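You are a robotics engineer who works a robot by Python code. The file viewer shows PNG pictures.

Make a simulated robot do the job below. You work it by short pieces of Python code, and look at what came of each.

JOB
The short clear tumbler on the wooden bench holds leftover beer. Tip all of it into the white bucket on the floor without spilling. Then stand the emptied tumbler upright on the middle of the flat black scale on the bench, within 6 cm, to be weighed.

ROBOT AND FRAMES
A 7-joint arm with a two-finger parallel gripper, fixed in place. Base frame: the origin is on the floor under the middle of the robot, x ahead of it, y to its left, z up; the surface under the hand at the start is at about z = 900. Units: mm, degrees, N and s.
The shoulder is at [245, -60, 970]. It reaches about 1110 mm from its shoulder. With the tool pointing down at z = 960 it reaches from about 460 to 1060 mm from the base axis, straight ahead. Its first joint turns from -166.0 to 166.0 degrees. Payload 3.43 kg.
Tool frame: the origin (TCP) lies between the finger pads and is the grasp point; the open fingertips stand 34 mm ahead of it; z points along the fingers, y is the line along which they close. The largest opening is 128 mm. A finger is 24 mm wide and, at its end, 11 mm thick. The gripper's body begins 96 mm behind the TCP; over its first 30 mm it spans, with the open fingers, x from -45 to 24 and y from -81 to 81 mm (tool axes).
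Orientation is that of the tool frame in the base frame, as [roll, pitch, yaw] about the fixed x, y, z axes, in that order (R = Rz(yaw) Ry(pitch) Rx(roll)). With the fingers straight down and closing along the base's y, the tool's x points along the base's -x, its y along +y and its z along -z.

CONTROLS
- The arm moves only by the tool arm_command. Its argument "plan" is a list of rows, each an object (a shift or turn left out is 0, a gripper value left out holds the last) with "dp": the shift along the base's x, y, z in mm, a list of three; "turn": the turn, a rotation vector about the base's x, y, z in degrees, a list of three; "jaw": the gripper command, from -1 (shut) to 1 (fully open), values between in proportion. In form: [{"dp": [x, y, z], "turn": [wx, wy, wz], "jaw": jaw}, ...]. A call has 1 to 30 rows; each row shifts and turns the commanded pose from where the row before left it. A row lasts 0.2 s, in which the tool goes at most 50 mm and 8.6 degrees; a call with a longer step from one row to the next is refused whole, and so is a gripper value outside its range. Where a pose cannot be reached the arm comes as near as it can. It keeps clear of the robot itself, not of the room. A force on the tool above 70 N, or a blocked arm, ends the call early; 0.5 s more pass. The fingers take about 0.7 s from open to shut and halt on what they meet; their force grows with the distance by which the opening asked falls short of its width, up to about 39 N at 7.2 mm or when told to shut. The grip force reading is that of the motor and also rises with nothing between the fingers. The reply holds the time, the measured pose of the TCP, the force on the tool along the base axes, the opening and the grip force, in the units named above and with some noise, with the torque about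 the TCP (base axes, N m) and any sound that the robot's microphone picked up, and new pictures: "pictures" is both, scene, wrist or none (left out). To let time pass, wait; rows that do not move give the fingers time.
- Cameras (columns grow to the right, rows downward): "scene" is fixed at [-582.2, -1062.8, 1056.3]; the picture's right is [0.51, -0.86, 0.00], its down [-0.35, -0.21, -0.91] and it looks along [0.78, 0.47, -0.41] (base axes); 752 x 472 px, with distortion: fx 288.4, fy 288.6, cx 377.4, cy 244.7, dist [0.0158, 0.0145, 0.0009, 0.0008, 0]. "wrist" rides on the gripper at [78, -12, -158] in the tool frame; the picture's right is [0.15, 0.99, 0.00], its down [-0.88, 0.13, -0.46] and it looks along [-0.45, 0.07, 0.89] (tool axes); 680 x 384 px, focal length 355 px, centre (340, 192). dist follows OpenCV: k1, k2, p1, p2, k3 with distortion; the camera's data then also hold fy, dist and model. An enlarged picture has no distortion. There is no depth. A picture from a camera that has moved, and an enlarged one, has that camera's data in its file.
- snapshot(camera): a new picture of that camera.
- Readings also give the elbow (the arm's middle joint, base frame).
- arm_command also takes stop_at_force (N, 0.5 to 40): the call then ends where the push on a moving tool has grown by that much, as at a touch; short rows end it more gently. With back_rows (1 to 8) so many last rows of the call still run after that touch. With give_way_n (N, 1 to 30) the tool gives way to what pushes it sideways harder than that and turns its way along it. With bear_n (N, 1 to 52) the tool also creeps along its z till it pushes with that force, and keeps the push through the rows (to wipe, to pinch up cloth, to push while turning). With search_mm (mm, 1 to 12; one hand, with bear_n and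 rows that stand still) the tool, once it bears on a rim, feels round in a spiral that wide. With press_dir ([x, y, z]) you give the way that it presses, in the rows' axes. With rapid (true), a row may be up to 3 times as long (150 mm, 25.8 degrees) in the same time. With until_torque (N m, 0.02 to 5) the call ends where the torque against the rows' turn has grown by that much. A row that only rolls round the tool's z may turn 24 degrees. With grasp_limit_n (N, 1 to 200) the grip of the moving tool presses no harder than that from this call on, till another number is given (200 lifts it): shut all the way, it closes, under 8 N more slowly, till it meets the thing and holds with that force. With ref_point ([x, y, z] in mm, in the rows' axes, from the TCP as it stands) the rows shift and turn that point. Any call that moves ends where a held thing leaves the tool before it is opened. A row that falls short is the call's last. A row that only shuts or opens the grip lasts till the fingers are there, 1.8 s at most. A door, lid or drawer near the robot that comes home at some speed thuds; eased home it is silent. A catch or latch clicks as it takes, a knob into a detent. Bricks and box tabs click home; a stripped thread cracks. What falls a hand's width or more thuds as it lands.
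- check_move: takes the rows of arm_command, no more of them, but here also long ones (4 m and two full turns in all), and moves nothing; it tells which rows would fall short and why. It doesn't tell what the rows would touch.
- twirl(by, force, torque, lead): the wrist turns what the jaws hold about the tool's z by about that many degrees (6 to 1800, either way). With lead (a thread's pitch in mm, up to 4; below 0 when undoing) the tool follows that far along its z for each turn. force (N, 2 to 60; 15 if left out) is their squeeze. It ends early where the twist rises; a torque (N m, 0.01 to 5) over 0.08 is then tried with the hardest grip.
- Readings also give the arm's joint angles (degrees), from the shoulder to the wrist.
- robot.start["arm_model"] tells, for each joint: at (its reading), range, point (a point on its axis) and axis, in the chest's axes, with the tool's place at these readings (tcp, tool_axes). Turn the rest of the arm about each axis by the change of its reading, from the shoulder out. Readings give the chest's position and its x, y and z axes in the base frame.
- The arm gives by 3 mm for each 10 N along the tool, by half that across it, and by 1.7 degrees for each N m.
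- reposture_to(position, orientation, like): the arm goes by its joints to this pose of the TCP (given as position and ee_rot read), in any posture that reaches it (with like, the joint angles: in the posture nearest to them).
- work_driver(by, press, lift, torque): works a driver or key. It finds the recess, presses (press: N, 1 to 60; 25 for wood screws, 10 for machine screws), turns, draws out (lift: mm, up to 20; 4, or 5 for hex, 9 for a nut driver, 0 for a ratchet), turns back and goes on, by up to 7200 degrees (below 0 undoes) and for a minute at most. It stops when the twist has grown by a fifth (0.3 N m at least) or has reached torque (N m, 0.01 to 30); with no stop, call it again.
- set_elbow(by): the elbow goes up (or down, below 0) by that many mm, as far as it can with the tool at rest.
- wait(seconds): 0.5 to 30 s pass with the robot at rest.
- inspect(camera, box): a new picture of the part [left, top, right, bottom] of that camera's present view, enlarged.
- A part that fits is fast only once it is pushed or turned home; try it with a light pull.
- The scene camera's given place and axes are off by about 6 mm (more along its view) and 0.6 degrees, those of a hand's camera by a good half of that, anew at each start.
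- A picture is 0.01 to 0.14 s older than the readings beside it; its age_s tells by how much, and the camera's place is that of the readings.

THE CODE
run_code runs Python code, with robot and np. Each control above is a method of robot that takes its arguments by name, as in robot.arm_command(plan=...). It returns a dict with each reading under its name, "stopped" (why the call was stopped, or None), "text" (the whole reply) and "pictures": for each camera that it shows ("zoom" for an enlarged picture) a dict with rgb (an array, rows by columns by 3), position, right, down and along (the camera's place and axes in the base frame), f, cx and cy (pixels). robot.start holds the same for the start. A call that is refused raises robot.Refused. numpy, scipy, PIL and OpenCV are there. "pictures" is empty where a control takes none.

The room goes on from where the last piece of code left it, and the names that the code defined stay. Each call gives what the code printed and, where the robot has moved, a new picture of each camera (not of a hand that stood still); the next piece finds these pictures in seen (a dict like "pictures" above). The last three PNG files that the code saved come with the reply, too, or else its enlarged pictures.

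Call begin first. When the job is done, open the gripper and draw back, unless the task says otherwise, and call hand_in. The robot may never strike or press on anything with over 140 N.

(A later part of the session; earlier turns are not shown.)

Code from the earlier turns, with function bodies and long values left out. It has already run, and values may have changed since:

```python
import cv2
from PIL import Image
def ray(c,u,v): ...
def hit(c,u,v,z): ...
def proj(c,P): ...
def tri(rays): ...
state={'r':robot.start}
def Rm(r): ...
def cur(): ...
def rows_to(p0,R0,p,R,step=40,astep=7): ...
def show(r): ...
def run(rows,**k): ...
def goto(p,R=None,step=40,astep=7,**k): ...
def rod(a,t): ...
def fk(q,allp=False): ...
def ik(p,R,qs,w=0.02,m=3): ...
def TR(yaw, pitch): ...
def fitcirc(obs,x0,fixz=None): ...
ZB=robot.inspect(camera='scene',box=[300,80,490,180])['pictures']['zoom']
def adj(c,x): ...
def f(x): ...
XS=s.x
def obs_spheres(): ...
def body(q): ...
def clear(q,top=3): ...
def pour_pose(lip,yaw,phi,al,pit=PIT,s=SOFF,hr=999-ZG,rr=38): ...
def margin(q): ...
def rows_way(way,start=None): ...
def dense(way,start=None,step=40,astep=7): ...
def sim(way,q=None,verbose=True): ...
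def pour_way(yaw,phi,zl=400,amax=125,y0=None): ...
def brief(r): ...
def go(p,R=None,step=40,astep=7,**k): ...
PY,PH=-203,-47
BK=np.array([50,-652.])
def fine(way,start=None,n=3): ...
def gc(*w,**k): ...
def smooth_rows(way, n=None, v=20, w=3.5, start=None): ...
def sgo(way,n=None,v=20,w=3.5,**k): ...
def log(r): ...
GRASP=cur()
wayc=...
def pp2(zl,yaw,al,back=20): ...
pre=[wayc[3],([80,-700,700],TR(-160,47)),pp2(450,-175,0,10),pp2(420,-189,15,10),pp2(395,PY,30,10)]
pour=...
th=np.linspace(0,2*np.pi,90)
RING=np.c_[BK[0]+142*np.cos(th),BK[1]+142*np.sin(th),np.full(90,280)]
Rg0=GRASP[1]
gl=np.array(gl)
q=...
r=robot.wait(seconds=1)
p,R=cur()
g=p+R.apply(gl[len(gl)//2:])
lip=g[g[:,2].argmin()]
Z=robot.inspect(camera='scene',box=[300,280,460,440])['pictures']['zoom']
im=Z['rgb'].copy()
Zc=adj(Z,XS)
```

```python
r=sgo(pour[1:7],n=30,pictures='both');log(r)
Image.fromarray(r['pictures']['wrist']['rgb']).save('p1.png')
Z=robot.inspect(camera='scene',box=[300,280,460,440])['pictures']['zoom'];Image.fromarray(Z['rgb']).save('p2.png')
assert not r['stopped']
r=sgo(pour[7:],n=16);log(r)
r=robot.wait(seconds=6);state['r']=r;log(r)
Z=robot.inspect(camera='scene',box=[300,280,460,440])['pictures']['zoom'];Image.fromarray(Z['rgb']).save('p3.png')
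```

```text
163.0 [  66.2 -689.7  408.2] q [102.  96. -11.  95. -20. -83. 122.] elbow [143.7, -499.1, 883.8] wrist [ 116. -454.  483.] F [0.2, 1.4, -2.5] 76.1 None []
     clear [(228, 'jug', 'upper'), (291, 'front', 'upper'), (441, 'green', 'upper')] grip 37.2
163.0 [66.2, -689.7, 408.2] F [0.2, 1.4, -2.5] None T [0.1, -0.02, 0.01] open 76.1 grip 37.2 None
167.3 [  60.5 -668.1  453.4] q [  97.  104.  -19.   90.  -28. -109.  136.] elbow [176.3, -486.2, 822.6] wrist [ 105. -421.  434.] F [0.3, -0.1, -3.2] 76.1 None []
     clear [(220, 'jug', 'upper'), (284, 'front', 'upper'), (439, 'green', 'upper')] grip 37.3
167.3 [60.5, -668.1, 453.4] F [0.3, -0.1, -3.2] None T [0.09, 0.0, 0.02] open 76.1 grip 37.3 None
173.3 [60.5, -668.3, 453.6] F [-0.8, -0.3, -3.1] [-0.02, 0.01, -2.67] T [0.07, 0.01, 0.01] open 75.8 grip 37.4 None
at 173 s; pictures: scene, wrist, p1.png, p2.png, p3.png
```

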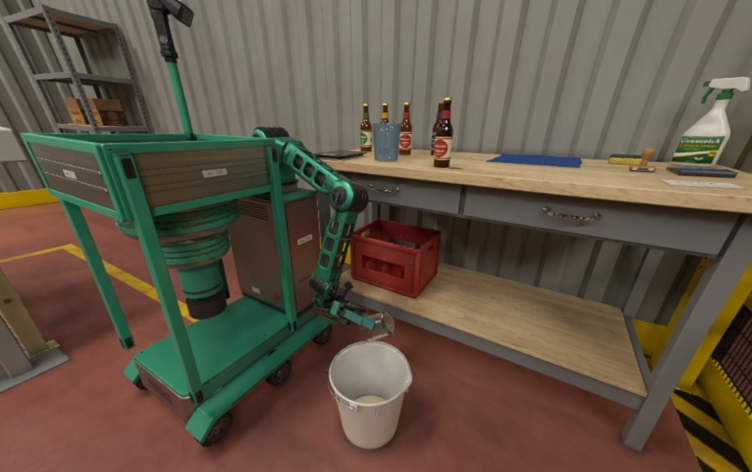

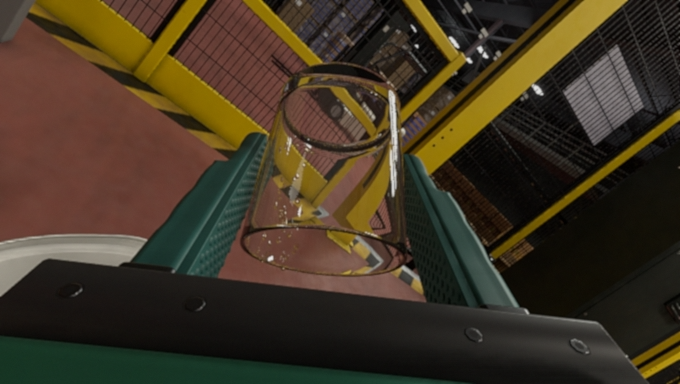

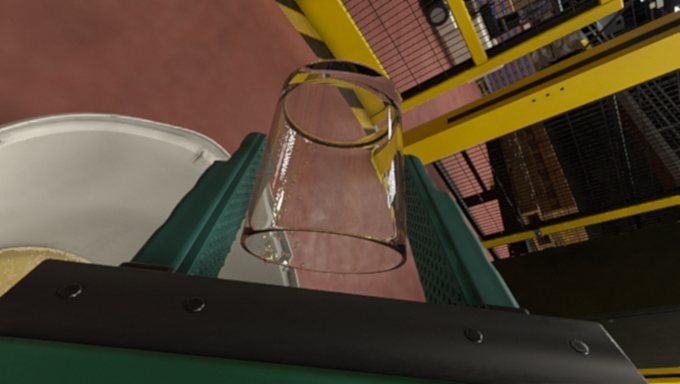

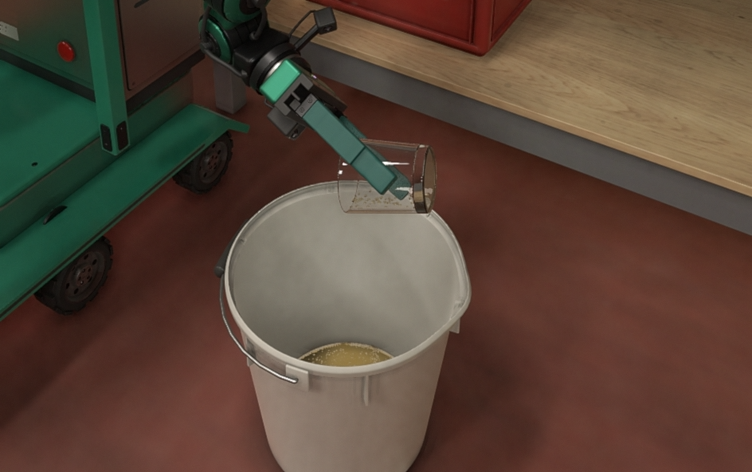

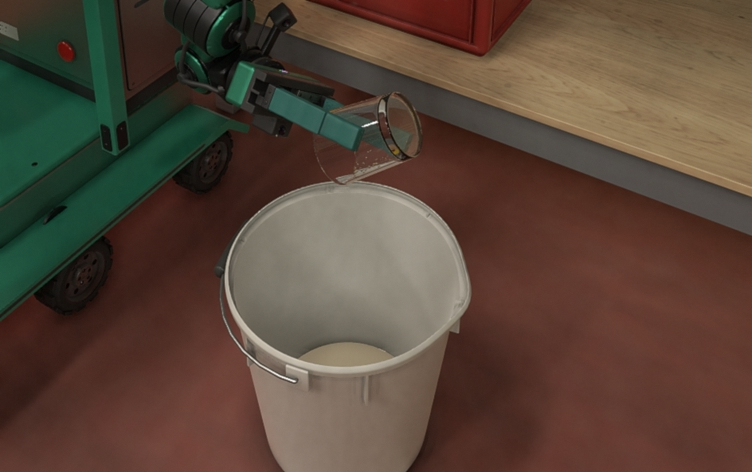

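```python
r=sgo(pour[-2::-1],n=28);log(r)
assert not r['stopped']
r=sgo(pre[:1:-1],v=8,w=3);log(r)
r=robot.wait(seconds=2);state['r']=r;log(r)
Z=robot.inspect(camera='scene',box=[300,280,460,440])['pictures']['zoom'];Image.fromarray(Z['rgb']).save('p3.png')
```

```text
179.4 [  75.4 -717.4  375.7] q [101.  85.  11.  82.  31. -11. 112.] elbow [165.0, -513.5, 964.6] wrist [ 183. -639.  590.] F [0.6, -0.2, -2.1] 75.8 None []
     clear [(210, 'jug', 'upper'), (241, 'front', 'fore'), (439, 'green', 'upper')] grip 37.6
179.4 [75.4, -717.4, 375.7] F [0.6, -0.2, -2.1] None T [0.04, -0.03, -0.01] open 75.8 grip 37.6 None
183.8 [  87.6 -686.1  413.6] q [83. 87. -1. 75. 43. 14. 80.] elbow [298.3, -513.4, 951.7] wrist [ 260. -673.  596.] F [0.1, 0.1, -3.6] 75.8 None []
     clear [(103, 'jug', 'upper'), (143, 'front', 'fore'), (351, 'amber', 'upper')] grip 37.5
183.8 [87.6, -686.1, 413.6] F [0.1, 0.1, -3.6] None T [-0.01, -0.03, -0.03] open 75.8 grip 37.5 None
185.8 [88.6, -687.5, 412.9] F [-0.4, 0.6, -2.4] [-0.05, 0.12, -2.56] T [0.02, -0.01, -0.01] open 75.8 grip 37.6 None
at 186 s; pictures: scene, wrist, p3.png
```

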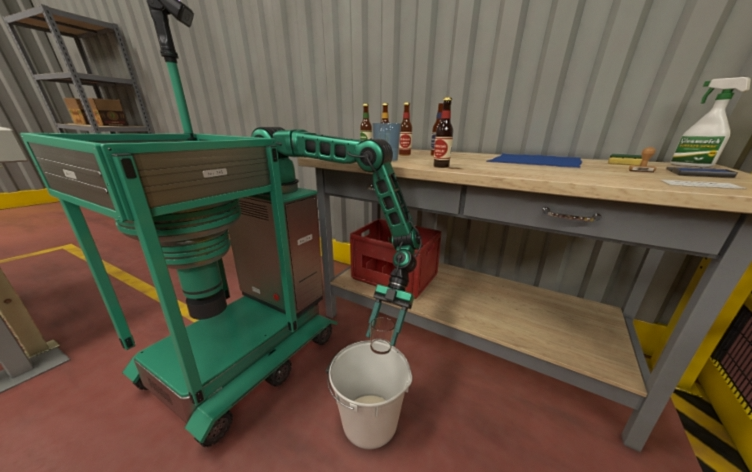

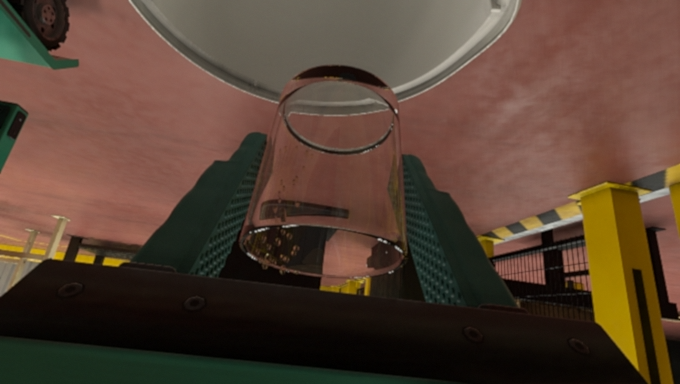

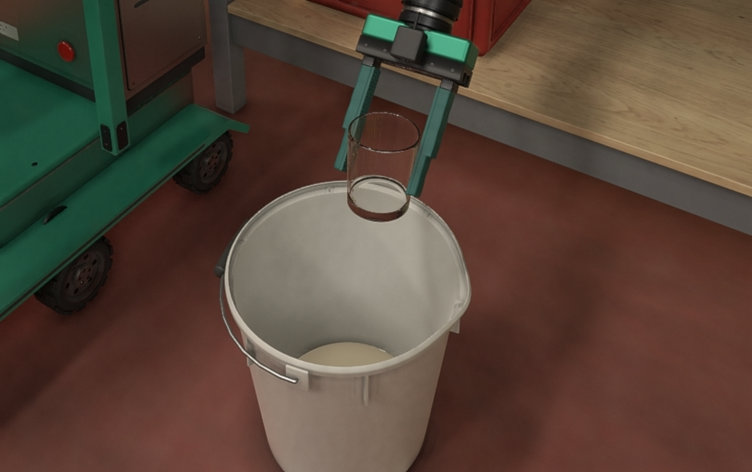

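```python
for w in ([pre[1]],[pre[0]],[([200,-700,1180],TR(-108,50))]):
    r=sgo(w,v=20,w=3.5)
    assert not r['stopped'] and r['elbow'][0]<330
ways=[([330,-560,1230],TR(-112,52)),([450,-360,1220],TR(-122,53)),([525,-205,1130],TR(-130,53)),([525,-205,1020],TR(-130,53)),([525,-205,972],TR(-130,53))]
print(robot.check_move(plan=rows_way(ways))['text']);sim(fine(ways,n=2))
```

```text
189.7 [  80.8 -700.3  701. ] q [ 84.  52.  -4. 104.  38.   8.  64.] elbow [285.3, -442.4, 1218.7] wrist [ 243. -641.  883.] F [0.6, 0.6, -3.0] 75.8 None []
     clear [(122, 'front', 'fore'), (128, 'jug', 'fore'), (369, 'amber', 'fore')] grip 37.5
193.5 [ 148.  -738.5  900.4] q [ 90.  25.  -5. 115.   8.  -1.  13.] elbow [243.3, -288.8, 1365.1] wrist [ 209. -578. 1084.] F [0.1, -0.4, -2.2] 75.8 None []
     clear [(184, 'front', 'palm'), (218, 'jug', 'fore'), (429, 'green', 'upper')] grip 37.5
197.9 [ 200.4 -699.3 1178.8] q [83.  6. -7. 97. 13. 39.  7.] elbow [251.9, -145.8, 1418.8] wrist [ 250. -546. 1371.] F [0.0, 0.6, -3.2] 75.8 None []
     clear [(192, 'front', 'finger'), (290, 'jug', 'cam'), (434, 'green', 'upper')] grip 37.7
every row is in reach
   [ 77.  -2.  -0. 101.  27.  43.   8.] 0 [ 271.  -86. 1422.] [ 319. -481. 1400.] [(141, 'front', 'finger'), (257, 'jug', 'cam')]
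   [ 73.  -7.   9. 102.  42.  49.   8.] 0 [ 269.  -47. 1423.] [ 388. -417. 1428.] [(132, 'front', 'finger'), (211, 'jug', 'finger')]
   [ 69. -11.  22. 107.  59.  54.  14.] 0 [ 263.   -8. 1420.] [ 459. -324. 1424.] [(153, 'jug', 'finger'), (185, 'front', 'finger')]
   [ 67. -10.  40. 106.  81.  60.  16.] 0 [ 271.   -4. 1420.] [ 530. -232. 1420.] [(143, 'jug', 'finger'), (230, 'amber', 'finger')]
   [ 78. -12.  62. 112.  81.  66.  31.] 0 [ 286.   22. 1415.] [ 576. -160. 1375.] [(105, 'jug', 'finger'), (197, 'yellow', 'finger')]
   [ 92. -15.  85. 115.  76.  74.  48.] 0 [ 311.   57. 1405.] [ 622.  -89. 1330.] [(120, 'jug', 'finger'), (142, 'green', 'palm')]
   [ 88.  -7.  90. 122.  71.  69.  66.] 0 [ 305.   -2. 1417.] [ 622.  -89. 1275.] [(102, 'jug', 'finger'), (117, 'green', 'palm')]
   [ 96.  -7.  97. 129.  55.  65.  82.] 0 [ 313.   -4. 1417.] [ 622.  -89. 1220.] [(100, 'jug', 'finger'), (101, 'green', 'palm')]
   [101.  -9. 101. 131.  47.  63.  89.] 0 [ 321.    9. 1414.] [ 622.  -89. 1196.] [(100, 'green', 'palm'), (103, 'jug', 'finger')]
   [107. -11. 104. 133.  39.  60.  94.] 0 [ 333.   24. 1410.] [ 622.  -89. 1172.] [(91, 'green', 'palm'), (101, 'jug', 'finger')]
at 198 s; pictures: scene, wrist
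```

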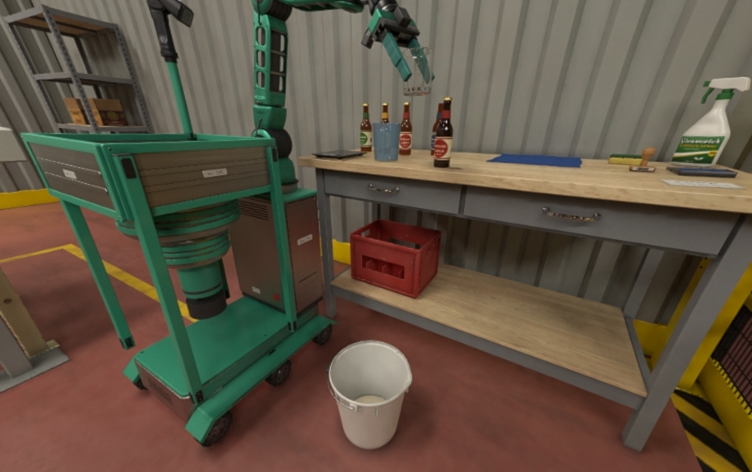

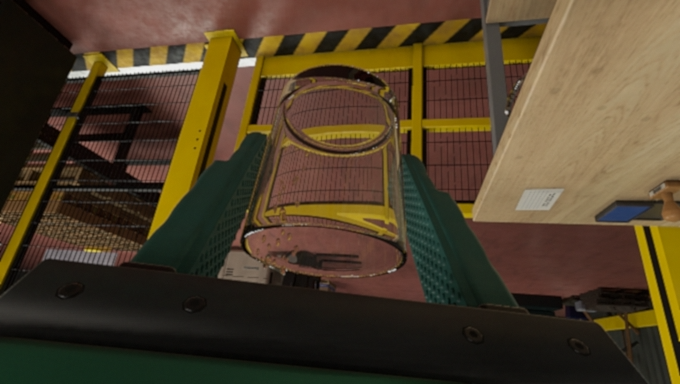

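```python
ways=[([330,-560,1230],TR(-98,52)),([460,-360,1210],TR(-95,53)),([525,-205,1130],TR(-105,53)),([525,-205,1020],TR(-125,53))]
print(robot.check_move(plan=rows_way(ways))['text']);sim(fine(ways,n=2))
for w in ways:
    r=sgo([w],v=18,w=3)
    assert not r['stopped']
ZS=robot.inspect(camera='scene',box=[300,105,385,165])['pictures']['zoom'];Image.fromarray(ZS['rgb']).save('zs.png')
ZW=robot.inspect(camera='wrist',box=[130,50,530,290])['pictures']['zoom'];Image.fromarray(ZW['rgb']).save('zw.png')
```

```text
every row is in reach
   [ 79.  -3.  -2. 102.  17.  42.   5.] 0 [ 267.  -75. 1423.] [ 301. -476. 1400.] [(139, 'front', 'finger'), (259, 'jug', 'finger')]
   [ 76. -11.   4. 105.  22.  48.   5.] 0 [ 258.  -17. 1421.] [ 351. -407. 1428.] [(138, 'front', 'finger'), (200, 'jug', 'finger')]
   [ 72. -19.  14. 113.  28.  51.  12.] 0 [ 241.   51. 1409.] [ 412. -308. 1419.] [(143, 'jug', 'finger'), (203, 'front', 'finger')]
   [ 68. -25.  26. 117.  34.  57.  21.] 0 [ 223.   95. 1395.] [ 473. -210. 1410.] [(132, 'jug', 'finger'), (205, 'amber', 'finger')]
   [ 66. -27.  39. 122.  39.  60.  35.] 0 [ 216.  113. 1387.] [ 519. -134. 1370.] [(113, 'jug', 'finger'), (179, 'yellow', 'finger')]
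   [ 65. -26.  54. 124.  43.  66.  50.] 0 [ 222.  113. 1388.] [ 564.  -59. 1330.] [(146, 'jug', 'finger'), (151, 'green', 'finger')]
   [ 69. -19.  64. 128.  47.  64.  65.] 0 [ 255.   73. 1404.] [ 589.  -68. 1275.] [(118, 'jug', 'finger'), (127, 'green', 'palm')]
   [ 85. -13.  82. 130.  45.  63.  82.] 0 [ 298.   42. 1410.] [ 612.  -81. 1220.] [(106, 'green', 'palm'), (106, 'jug', 'finger')]
200.9 [ 329.8 -560.9 1231.4] q [ 76. -11.   5. 106.  22.  48.   5.] elbow [238.5, -18.7, 1424.7] wrist [ 353. -407. 1427.] F [-0.3, -0.5, -2.1] 75.8 None []
     clear [(137, 'front', 'finger'), (198, 'jug', 'finger'), (360, 'amber', 'palm')] grip 37.9
204.6 [ 459.  -360.8 1208.9] q [ 67. -25.  26. 117.  35.  57.  20.] elbow [200.1, 91.7, 1401.7] wrist [ 475. -209. 1409.] F [0.1, 0.6, -3.5] 75.8 None []
     clear [(131, 'jug', 'finger'), (204, 'amber', 'finger'), (229, 'yellow', 'finger')] grip 37.6
209.5 [ 523.4 -204.3 1131.2] q [ 84. -40.  51. 124.  10.  68.  60.] elbow [245.4, 218.3, 1332.1] wrist [ 564.  -58. 1332.] F [0.2, -0.3, -2.2] 75.8 None []
     clear [(148, 'jug', 'finger'), (150, 'green', 'finger'), (156, 'yellow', 'finger')] grip 37.6
211.9 [ 527.  -202.7 1017.9] q [ 96. -32.  73. 130.  12.  65.  87.] elbow [307.5, 168.0, 1362.6] wrist [ 615.  -81. 1219.] F [0.6, 0.2, -2.0] 75.8 None []
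     clear [(102, 'green', 'palm'), (108, 'jug', 'finger'), (138, 'yellow', 'finger')] grip 37.5
at 212 s; pictures: scene, wrist, zs.png, zw.png
```

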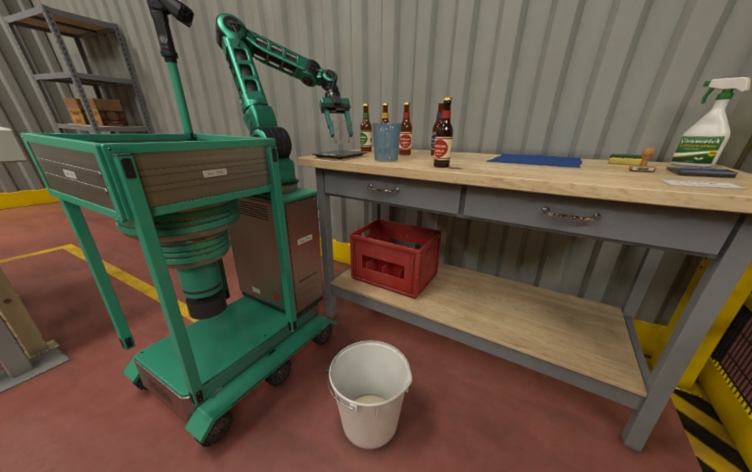

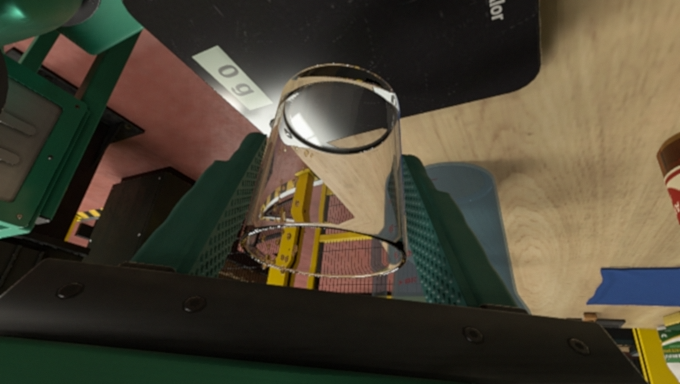

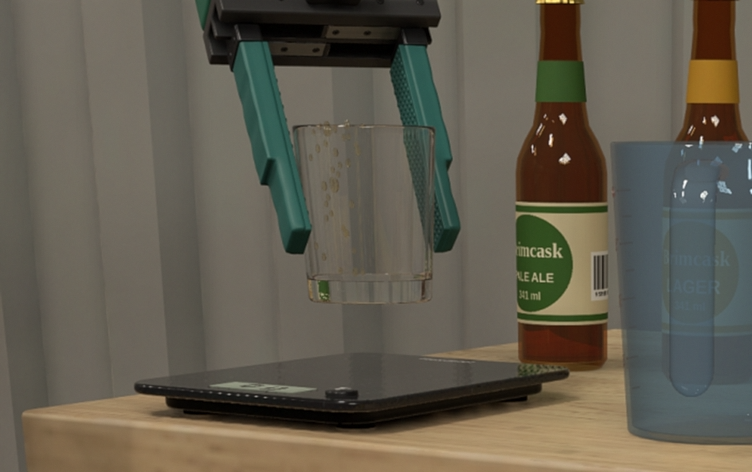

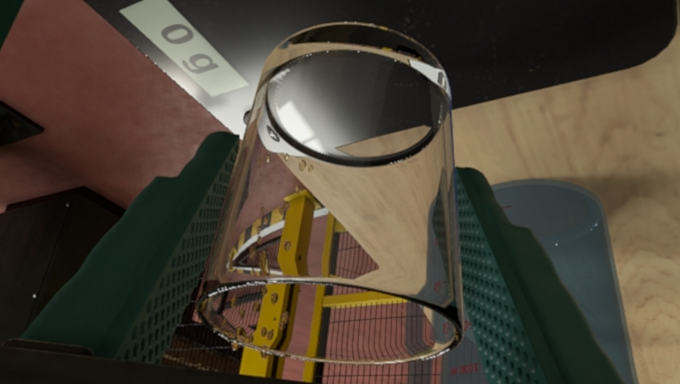

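```python
RP=TR(-125,53.5)
r=sgo([([524,-202,983],RP)],v=5,w=1);log(r)
r=robot.wait(seconds=0.8);state['r']=r;log(r)
r=run([{'dp':[0,0,-1]}]*22,stop_at_force=2.5);log(r)
r=robot.wait(seconds=1);state['r']=r;log(r)
ZS=robot.inspect(camera='scene',box=[300,115,385,170])['pictures']['zoom']
```

```text
214.4 [ 523.  -204.   984.2] q [ 98. -31.  78. 134.  11.  60.  92.] elbow [317.0, 158.8, 1365.4] wrist [ 611.  -80. 1185.] F [-0.2, 0.2, -2.8] 75.8 None []
     clear [(99, 'green', 'palm'), (108, 'jug', 'finger'), (139, 'yellow', 'palm')] grip 37.6
214.4 [523.0, -204.0, 984.2] F [-0.2, 0.2, -2.8] None T [0.02, 0.0, 0.0] open 75.8 grip 37.6 None
215.2 [523.1, -204.1, 984.3] F [-0.5, -1.0, -3.2] [-0.19, -0.23, -2.49] T [0.02, 0.01, 0.03] open 75.8 grip 37.8 None
STOP clock: 217.4
position: [525.9, -204.6, 979.3]
ee_rot: [180.0, 36.8, 55.0]
ft_force: [-0.9, -0.2, -0.7]
wrist_torque: [0.06, 0.0, -0.01]
opening: 75.8
grasp_force: 37.5
joint angles: [98.8, -30.6, 79.4, 134.3, 11.0, 59.1, 92.9]
elbow: [321.1, 156.9, 1366.2]
joints allow a turn about the tool's z of: [80.0, -270.0]
chest position: [259.1, 0.6, 965.5]
chest axes: [[0.9999, 0.0, -0.0137], [0.0, 1.0, 0.0], [0.0137, 0.0, 0.9999]]
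stopped in row 9: the force on the tool changed by as much as was asked; the commanded pose now lies on the row's line, as far along as the tool got
217.4 [525.9, -204.6, 979.3] F [-0.9, -0.2, -0.7] None T [0.06, 0.0, -0.01] open 75.8 grip 37.5 stopped in row 9: the force on the tool changed by as much as was asked; the commanded pose now lies on the row's line, as far along as the tool got
218.4 [525.9, -204.6, 979.3] F [-0.7, 0.6, -1.0] [-0.21, -0.09, -0.2] T [0.08, -0.06, 0.0] open 75.8 grip 37.5 None
at 218 s; pictures: scene, wrist, 206_zoom.png
```

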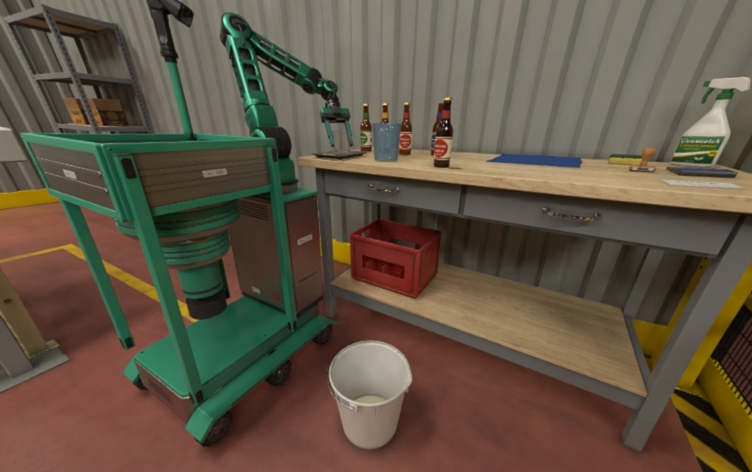

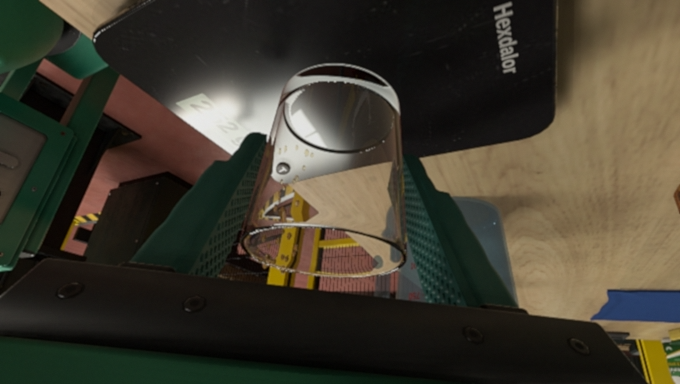

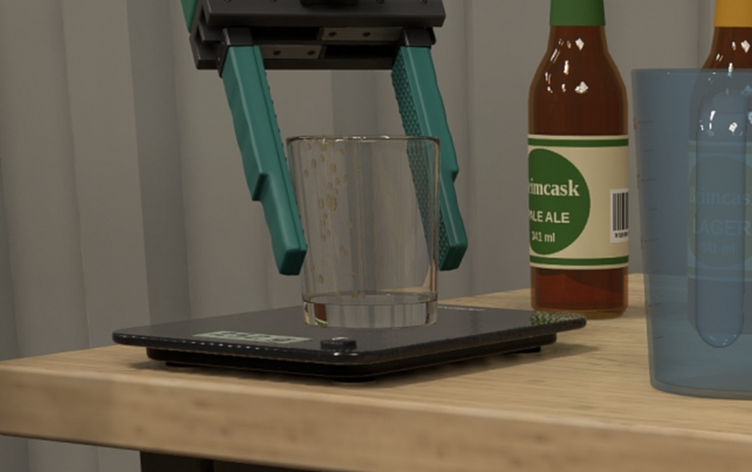

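```python
r=run([{'jaw':0.12},{'jaw':0.2},{'jaw':0.3},{'jaw':0.45},{'jaw':0.7},{'jaw':1},{},{},{}]);log(r)
assert r['opening']>120
p,R=cur();zt=R.apply([0,0,1])
back=[(p-30*zt+[0,0,25],R),(p-40*zt+[0,0,130],R)]
print(robot.check_move(plan=rows_way(back))['text']);sim(back)
r=sgo(back,v=10,stop_at_force=6);log(r)
ZS=robot.inspect(camera='scene',box=[300,115,385,170])['pictures']['zoom']
```

```text
221.4 [526.2, -204.1, 979.0] F [0.5, 0.7, 0.8] [-0.03, -0.24, 0.07] T [-0.02, 0.01, 0.0] open 127.8 grip 0.0 None
every row is in reach
   [ 94. -33.  73. 129.  12.  67.  88.] 0 [ 322.  176. 1353.] [ 623.  -65. 1228.] [(100, 'green', 'palm'), (124, 'jug', 'finger')]
   [ 96. -41.  61. 116.  11.  81.  74.] 0 [ 330.  216. 1324.] [ 626.  -60. 1341.] [(140, 'green', 'palm'), (151, 'jug', 'finger')]
229.1 [ 537.5 -183.1 1139.2] q [ 95. -39.  62. 117.  15.  81.  72.] elbow [302.4, 209.1, 1334.1] wrist [ 624.  -58. 1339.] F [-0.1, 0.5, 0.6] 127.8 None []
     clear [(140, 'green', 'palm'), (151, 'jug', 'finger'), (160, 'yellow', 'finger')] grip 0.1
229.1 [537.5, -183.1, 1139.2] F [-0.1, 0.5, 0.6] None T [-0.02, 0.0, -0.02] open 127.8 grip 0.1 None
at 229 s; pictures: scene, wrist, 211_zoom.png
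```

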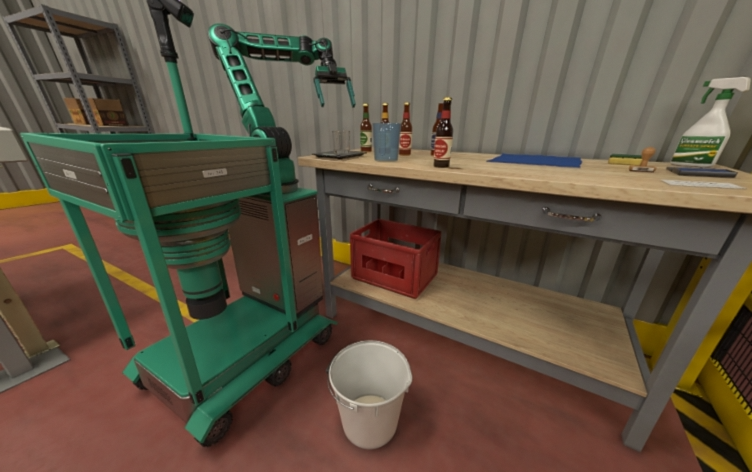

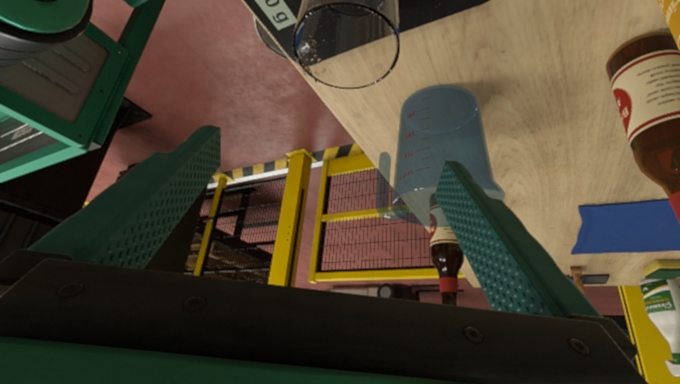

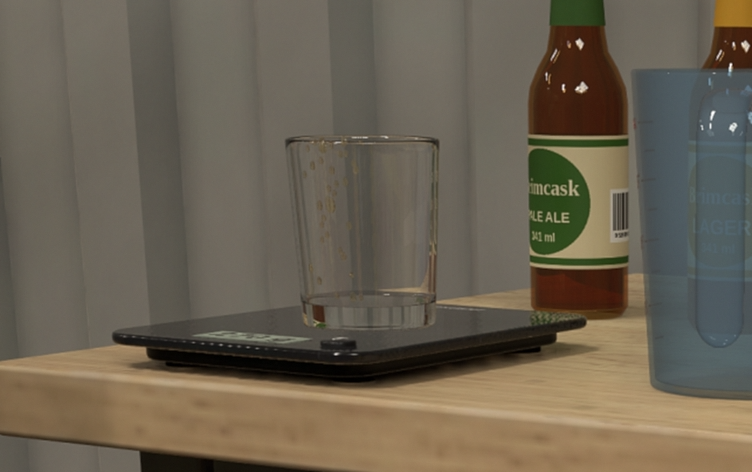

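```python
v=[([520,-205,1220],TR(-90,75)),([515,-215,1220],TR(-45,100))]
print(robot.check_move(plan=rows_way(v))['text']);sim(v)
r=sgo(v,v=20,w=4,pictures='wrist');WF=r['pictures']['wrist']
u,vv=proj(WF,[522,-205,940])[0];print(u,vv)
ZF=robot.inspect(camera='wrist',box=[int(u-170),int(max(0,vv-110)),int(u+170),int(max(0,vv-110)+220)])['pictures']['zoom'];Image.fromarray(ZF['rgb']).save('zf.png')
ZB3=robot.inspect(camera='scene',box=[300,80,490,180])['pictures']['zoom']
Image.fromarray(np.vstack([ZB['rgb'][80:420],ZB3['rgb'][80:420]])).save('cmp.png')
ZK=robot.inspect(camera='scene',box=[250,300,500,470])['pictures']['zoom'];Image.fromarray(ZK['rgb']).save('zk.png')
```

```text
every row is in reach
   [ 65. -27.  25. 109.  -6.  85.  55.] 0 [ 206.  107. 1389.] [ 520. -140. 1462.] [(172, 'green', 'finger'), (185, 'yellow', 'finger')]
   [ 22. -14.  -8. 102.   6. 101.  10.] 0 [ 200.  -39. 1419.] [ 546. -246. 1467.] [(185, 'jug', 'finger'), (199, 'green', 'finger')]
235.6 [ 514.5 -215.3 1220.5] q [ 26. -13.  -4. 102.  11. 101.   4.] elbow [185.8, -33.0, 1422.8] wrist [ 549. -246. 1466.] F [-0.3, 0.5, -0.3] 127.8 None []
     clear [(184, 'jug', 'finger'), (198, 'green', 'finger'), (232, 'yellow', 'finger')] grip 0.0
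345.2410320201123 124.91600474095567
at 236 s; pictures: scene, wrist, zf.png, cmp.png, zk.png
```

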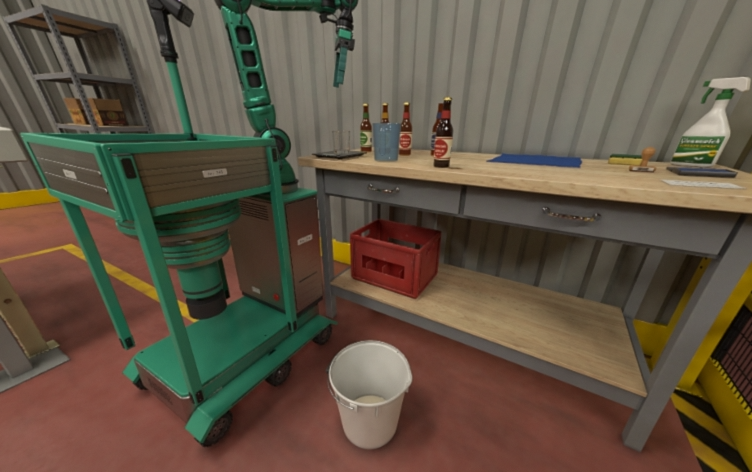

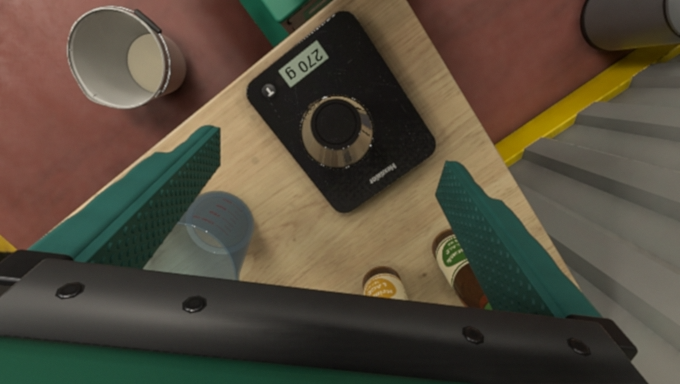

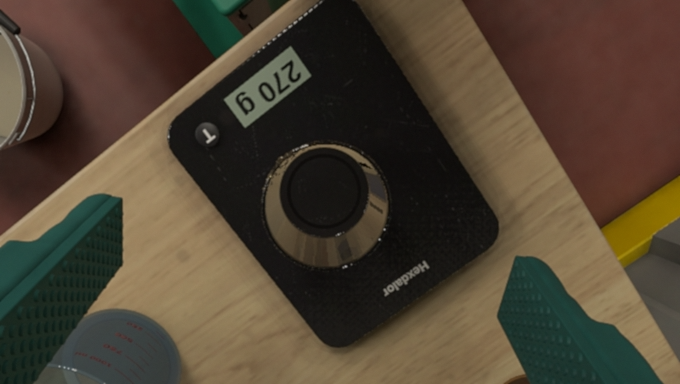

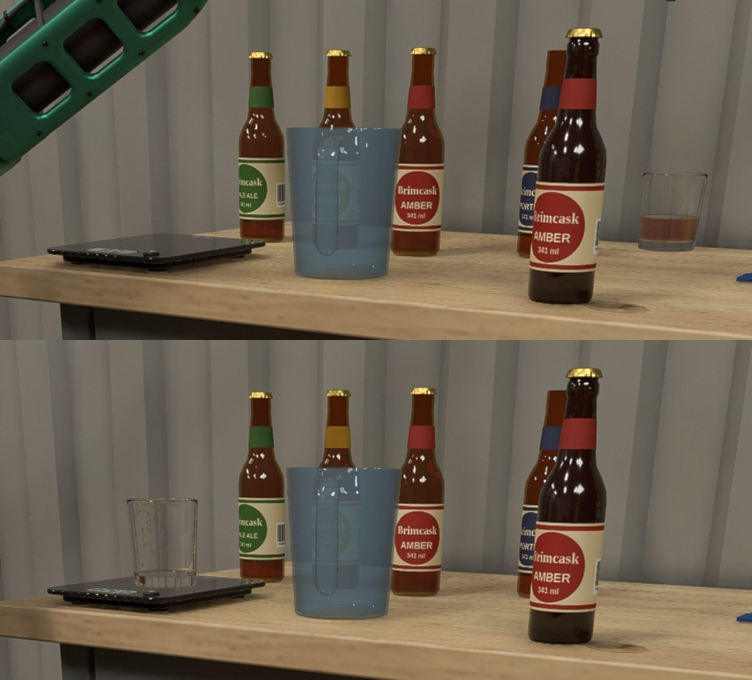

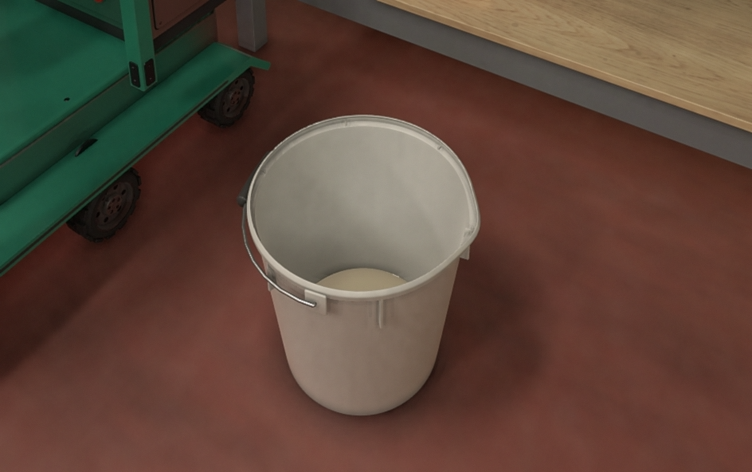

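```python
c=np.mean([hit(WF,u,v,920) for u,v in((244,86),(347,6),(440,146),(341,217))],0)
g=fitcirc([(ZF,[(262,207),(390,203),(325,143),(330,268)])],[522,-205,1012,39],1012)[0]
print(c,g[[0,1,3]],np.hypot(*(c[:2]-g[:2])))
```

```text
[ 517.  -201.8  920. ] [ 515.7 -214.5   38.2] 12.72734950935175
at 236 s; pictures: none, as the robot has not moved
```

Request:
hand_in()

```text
Handed in.
```

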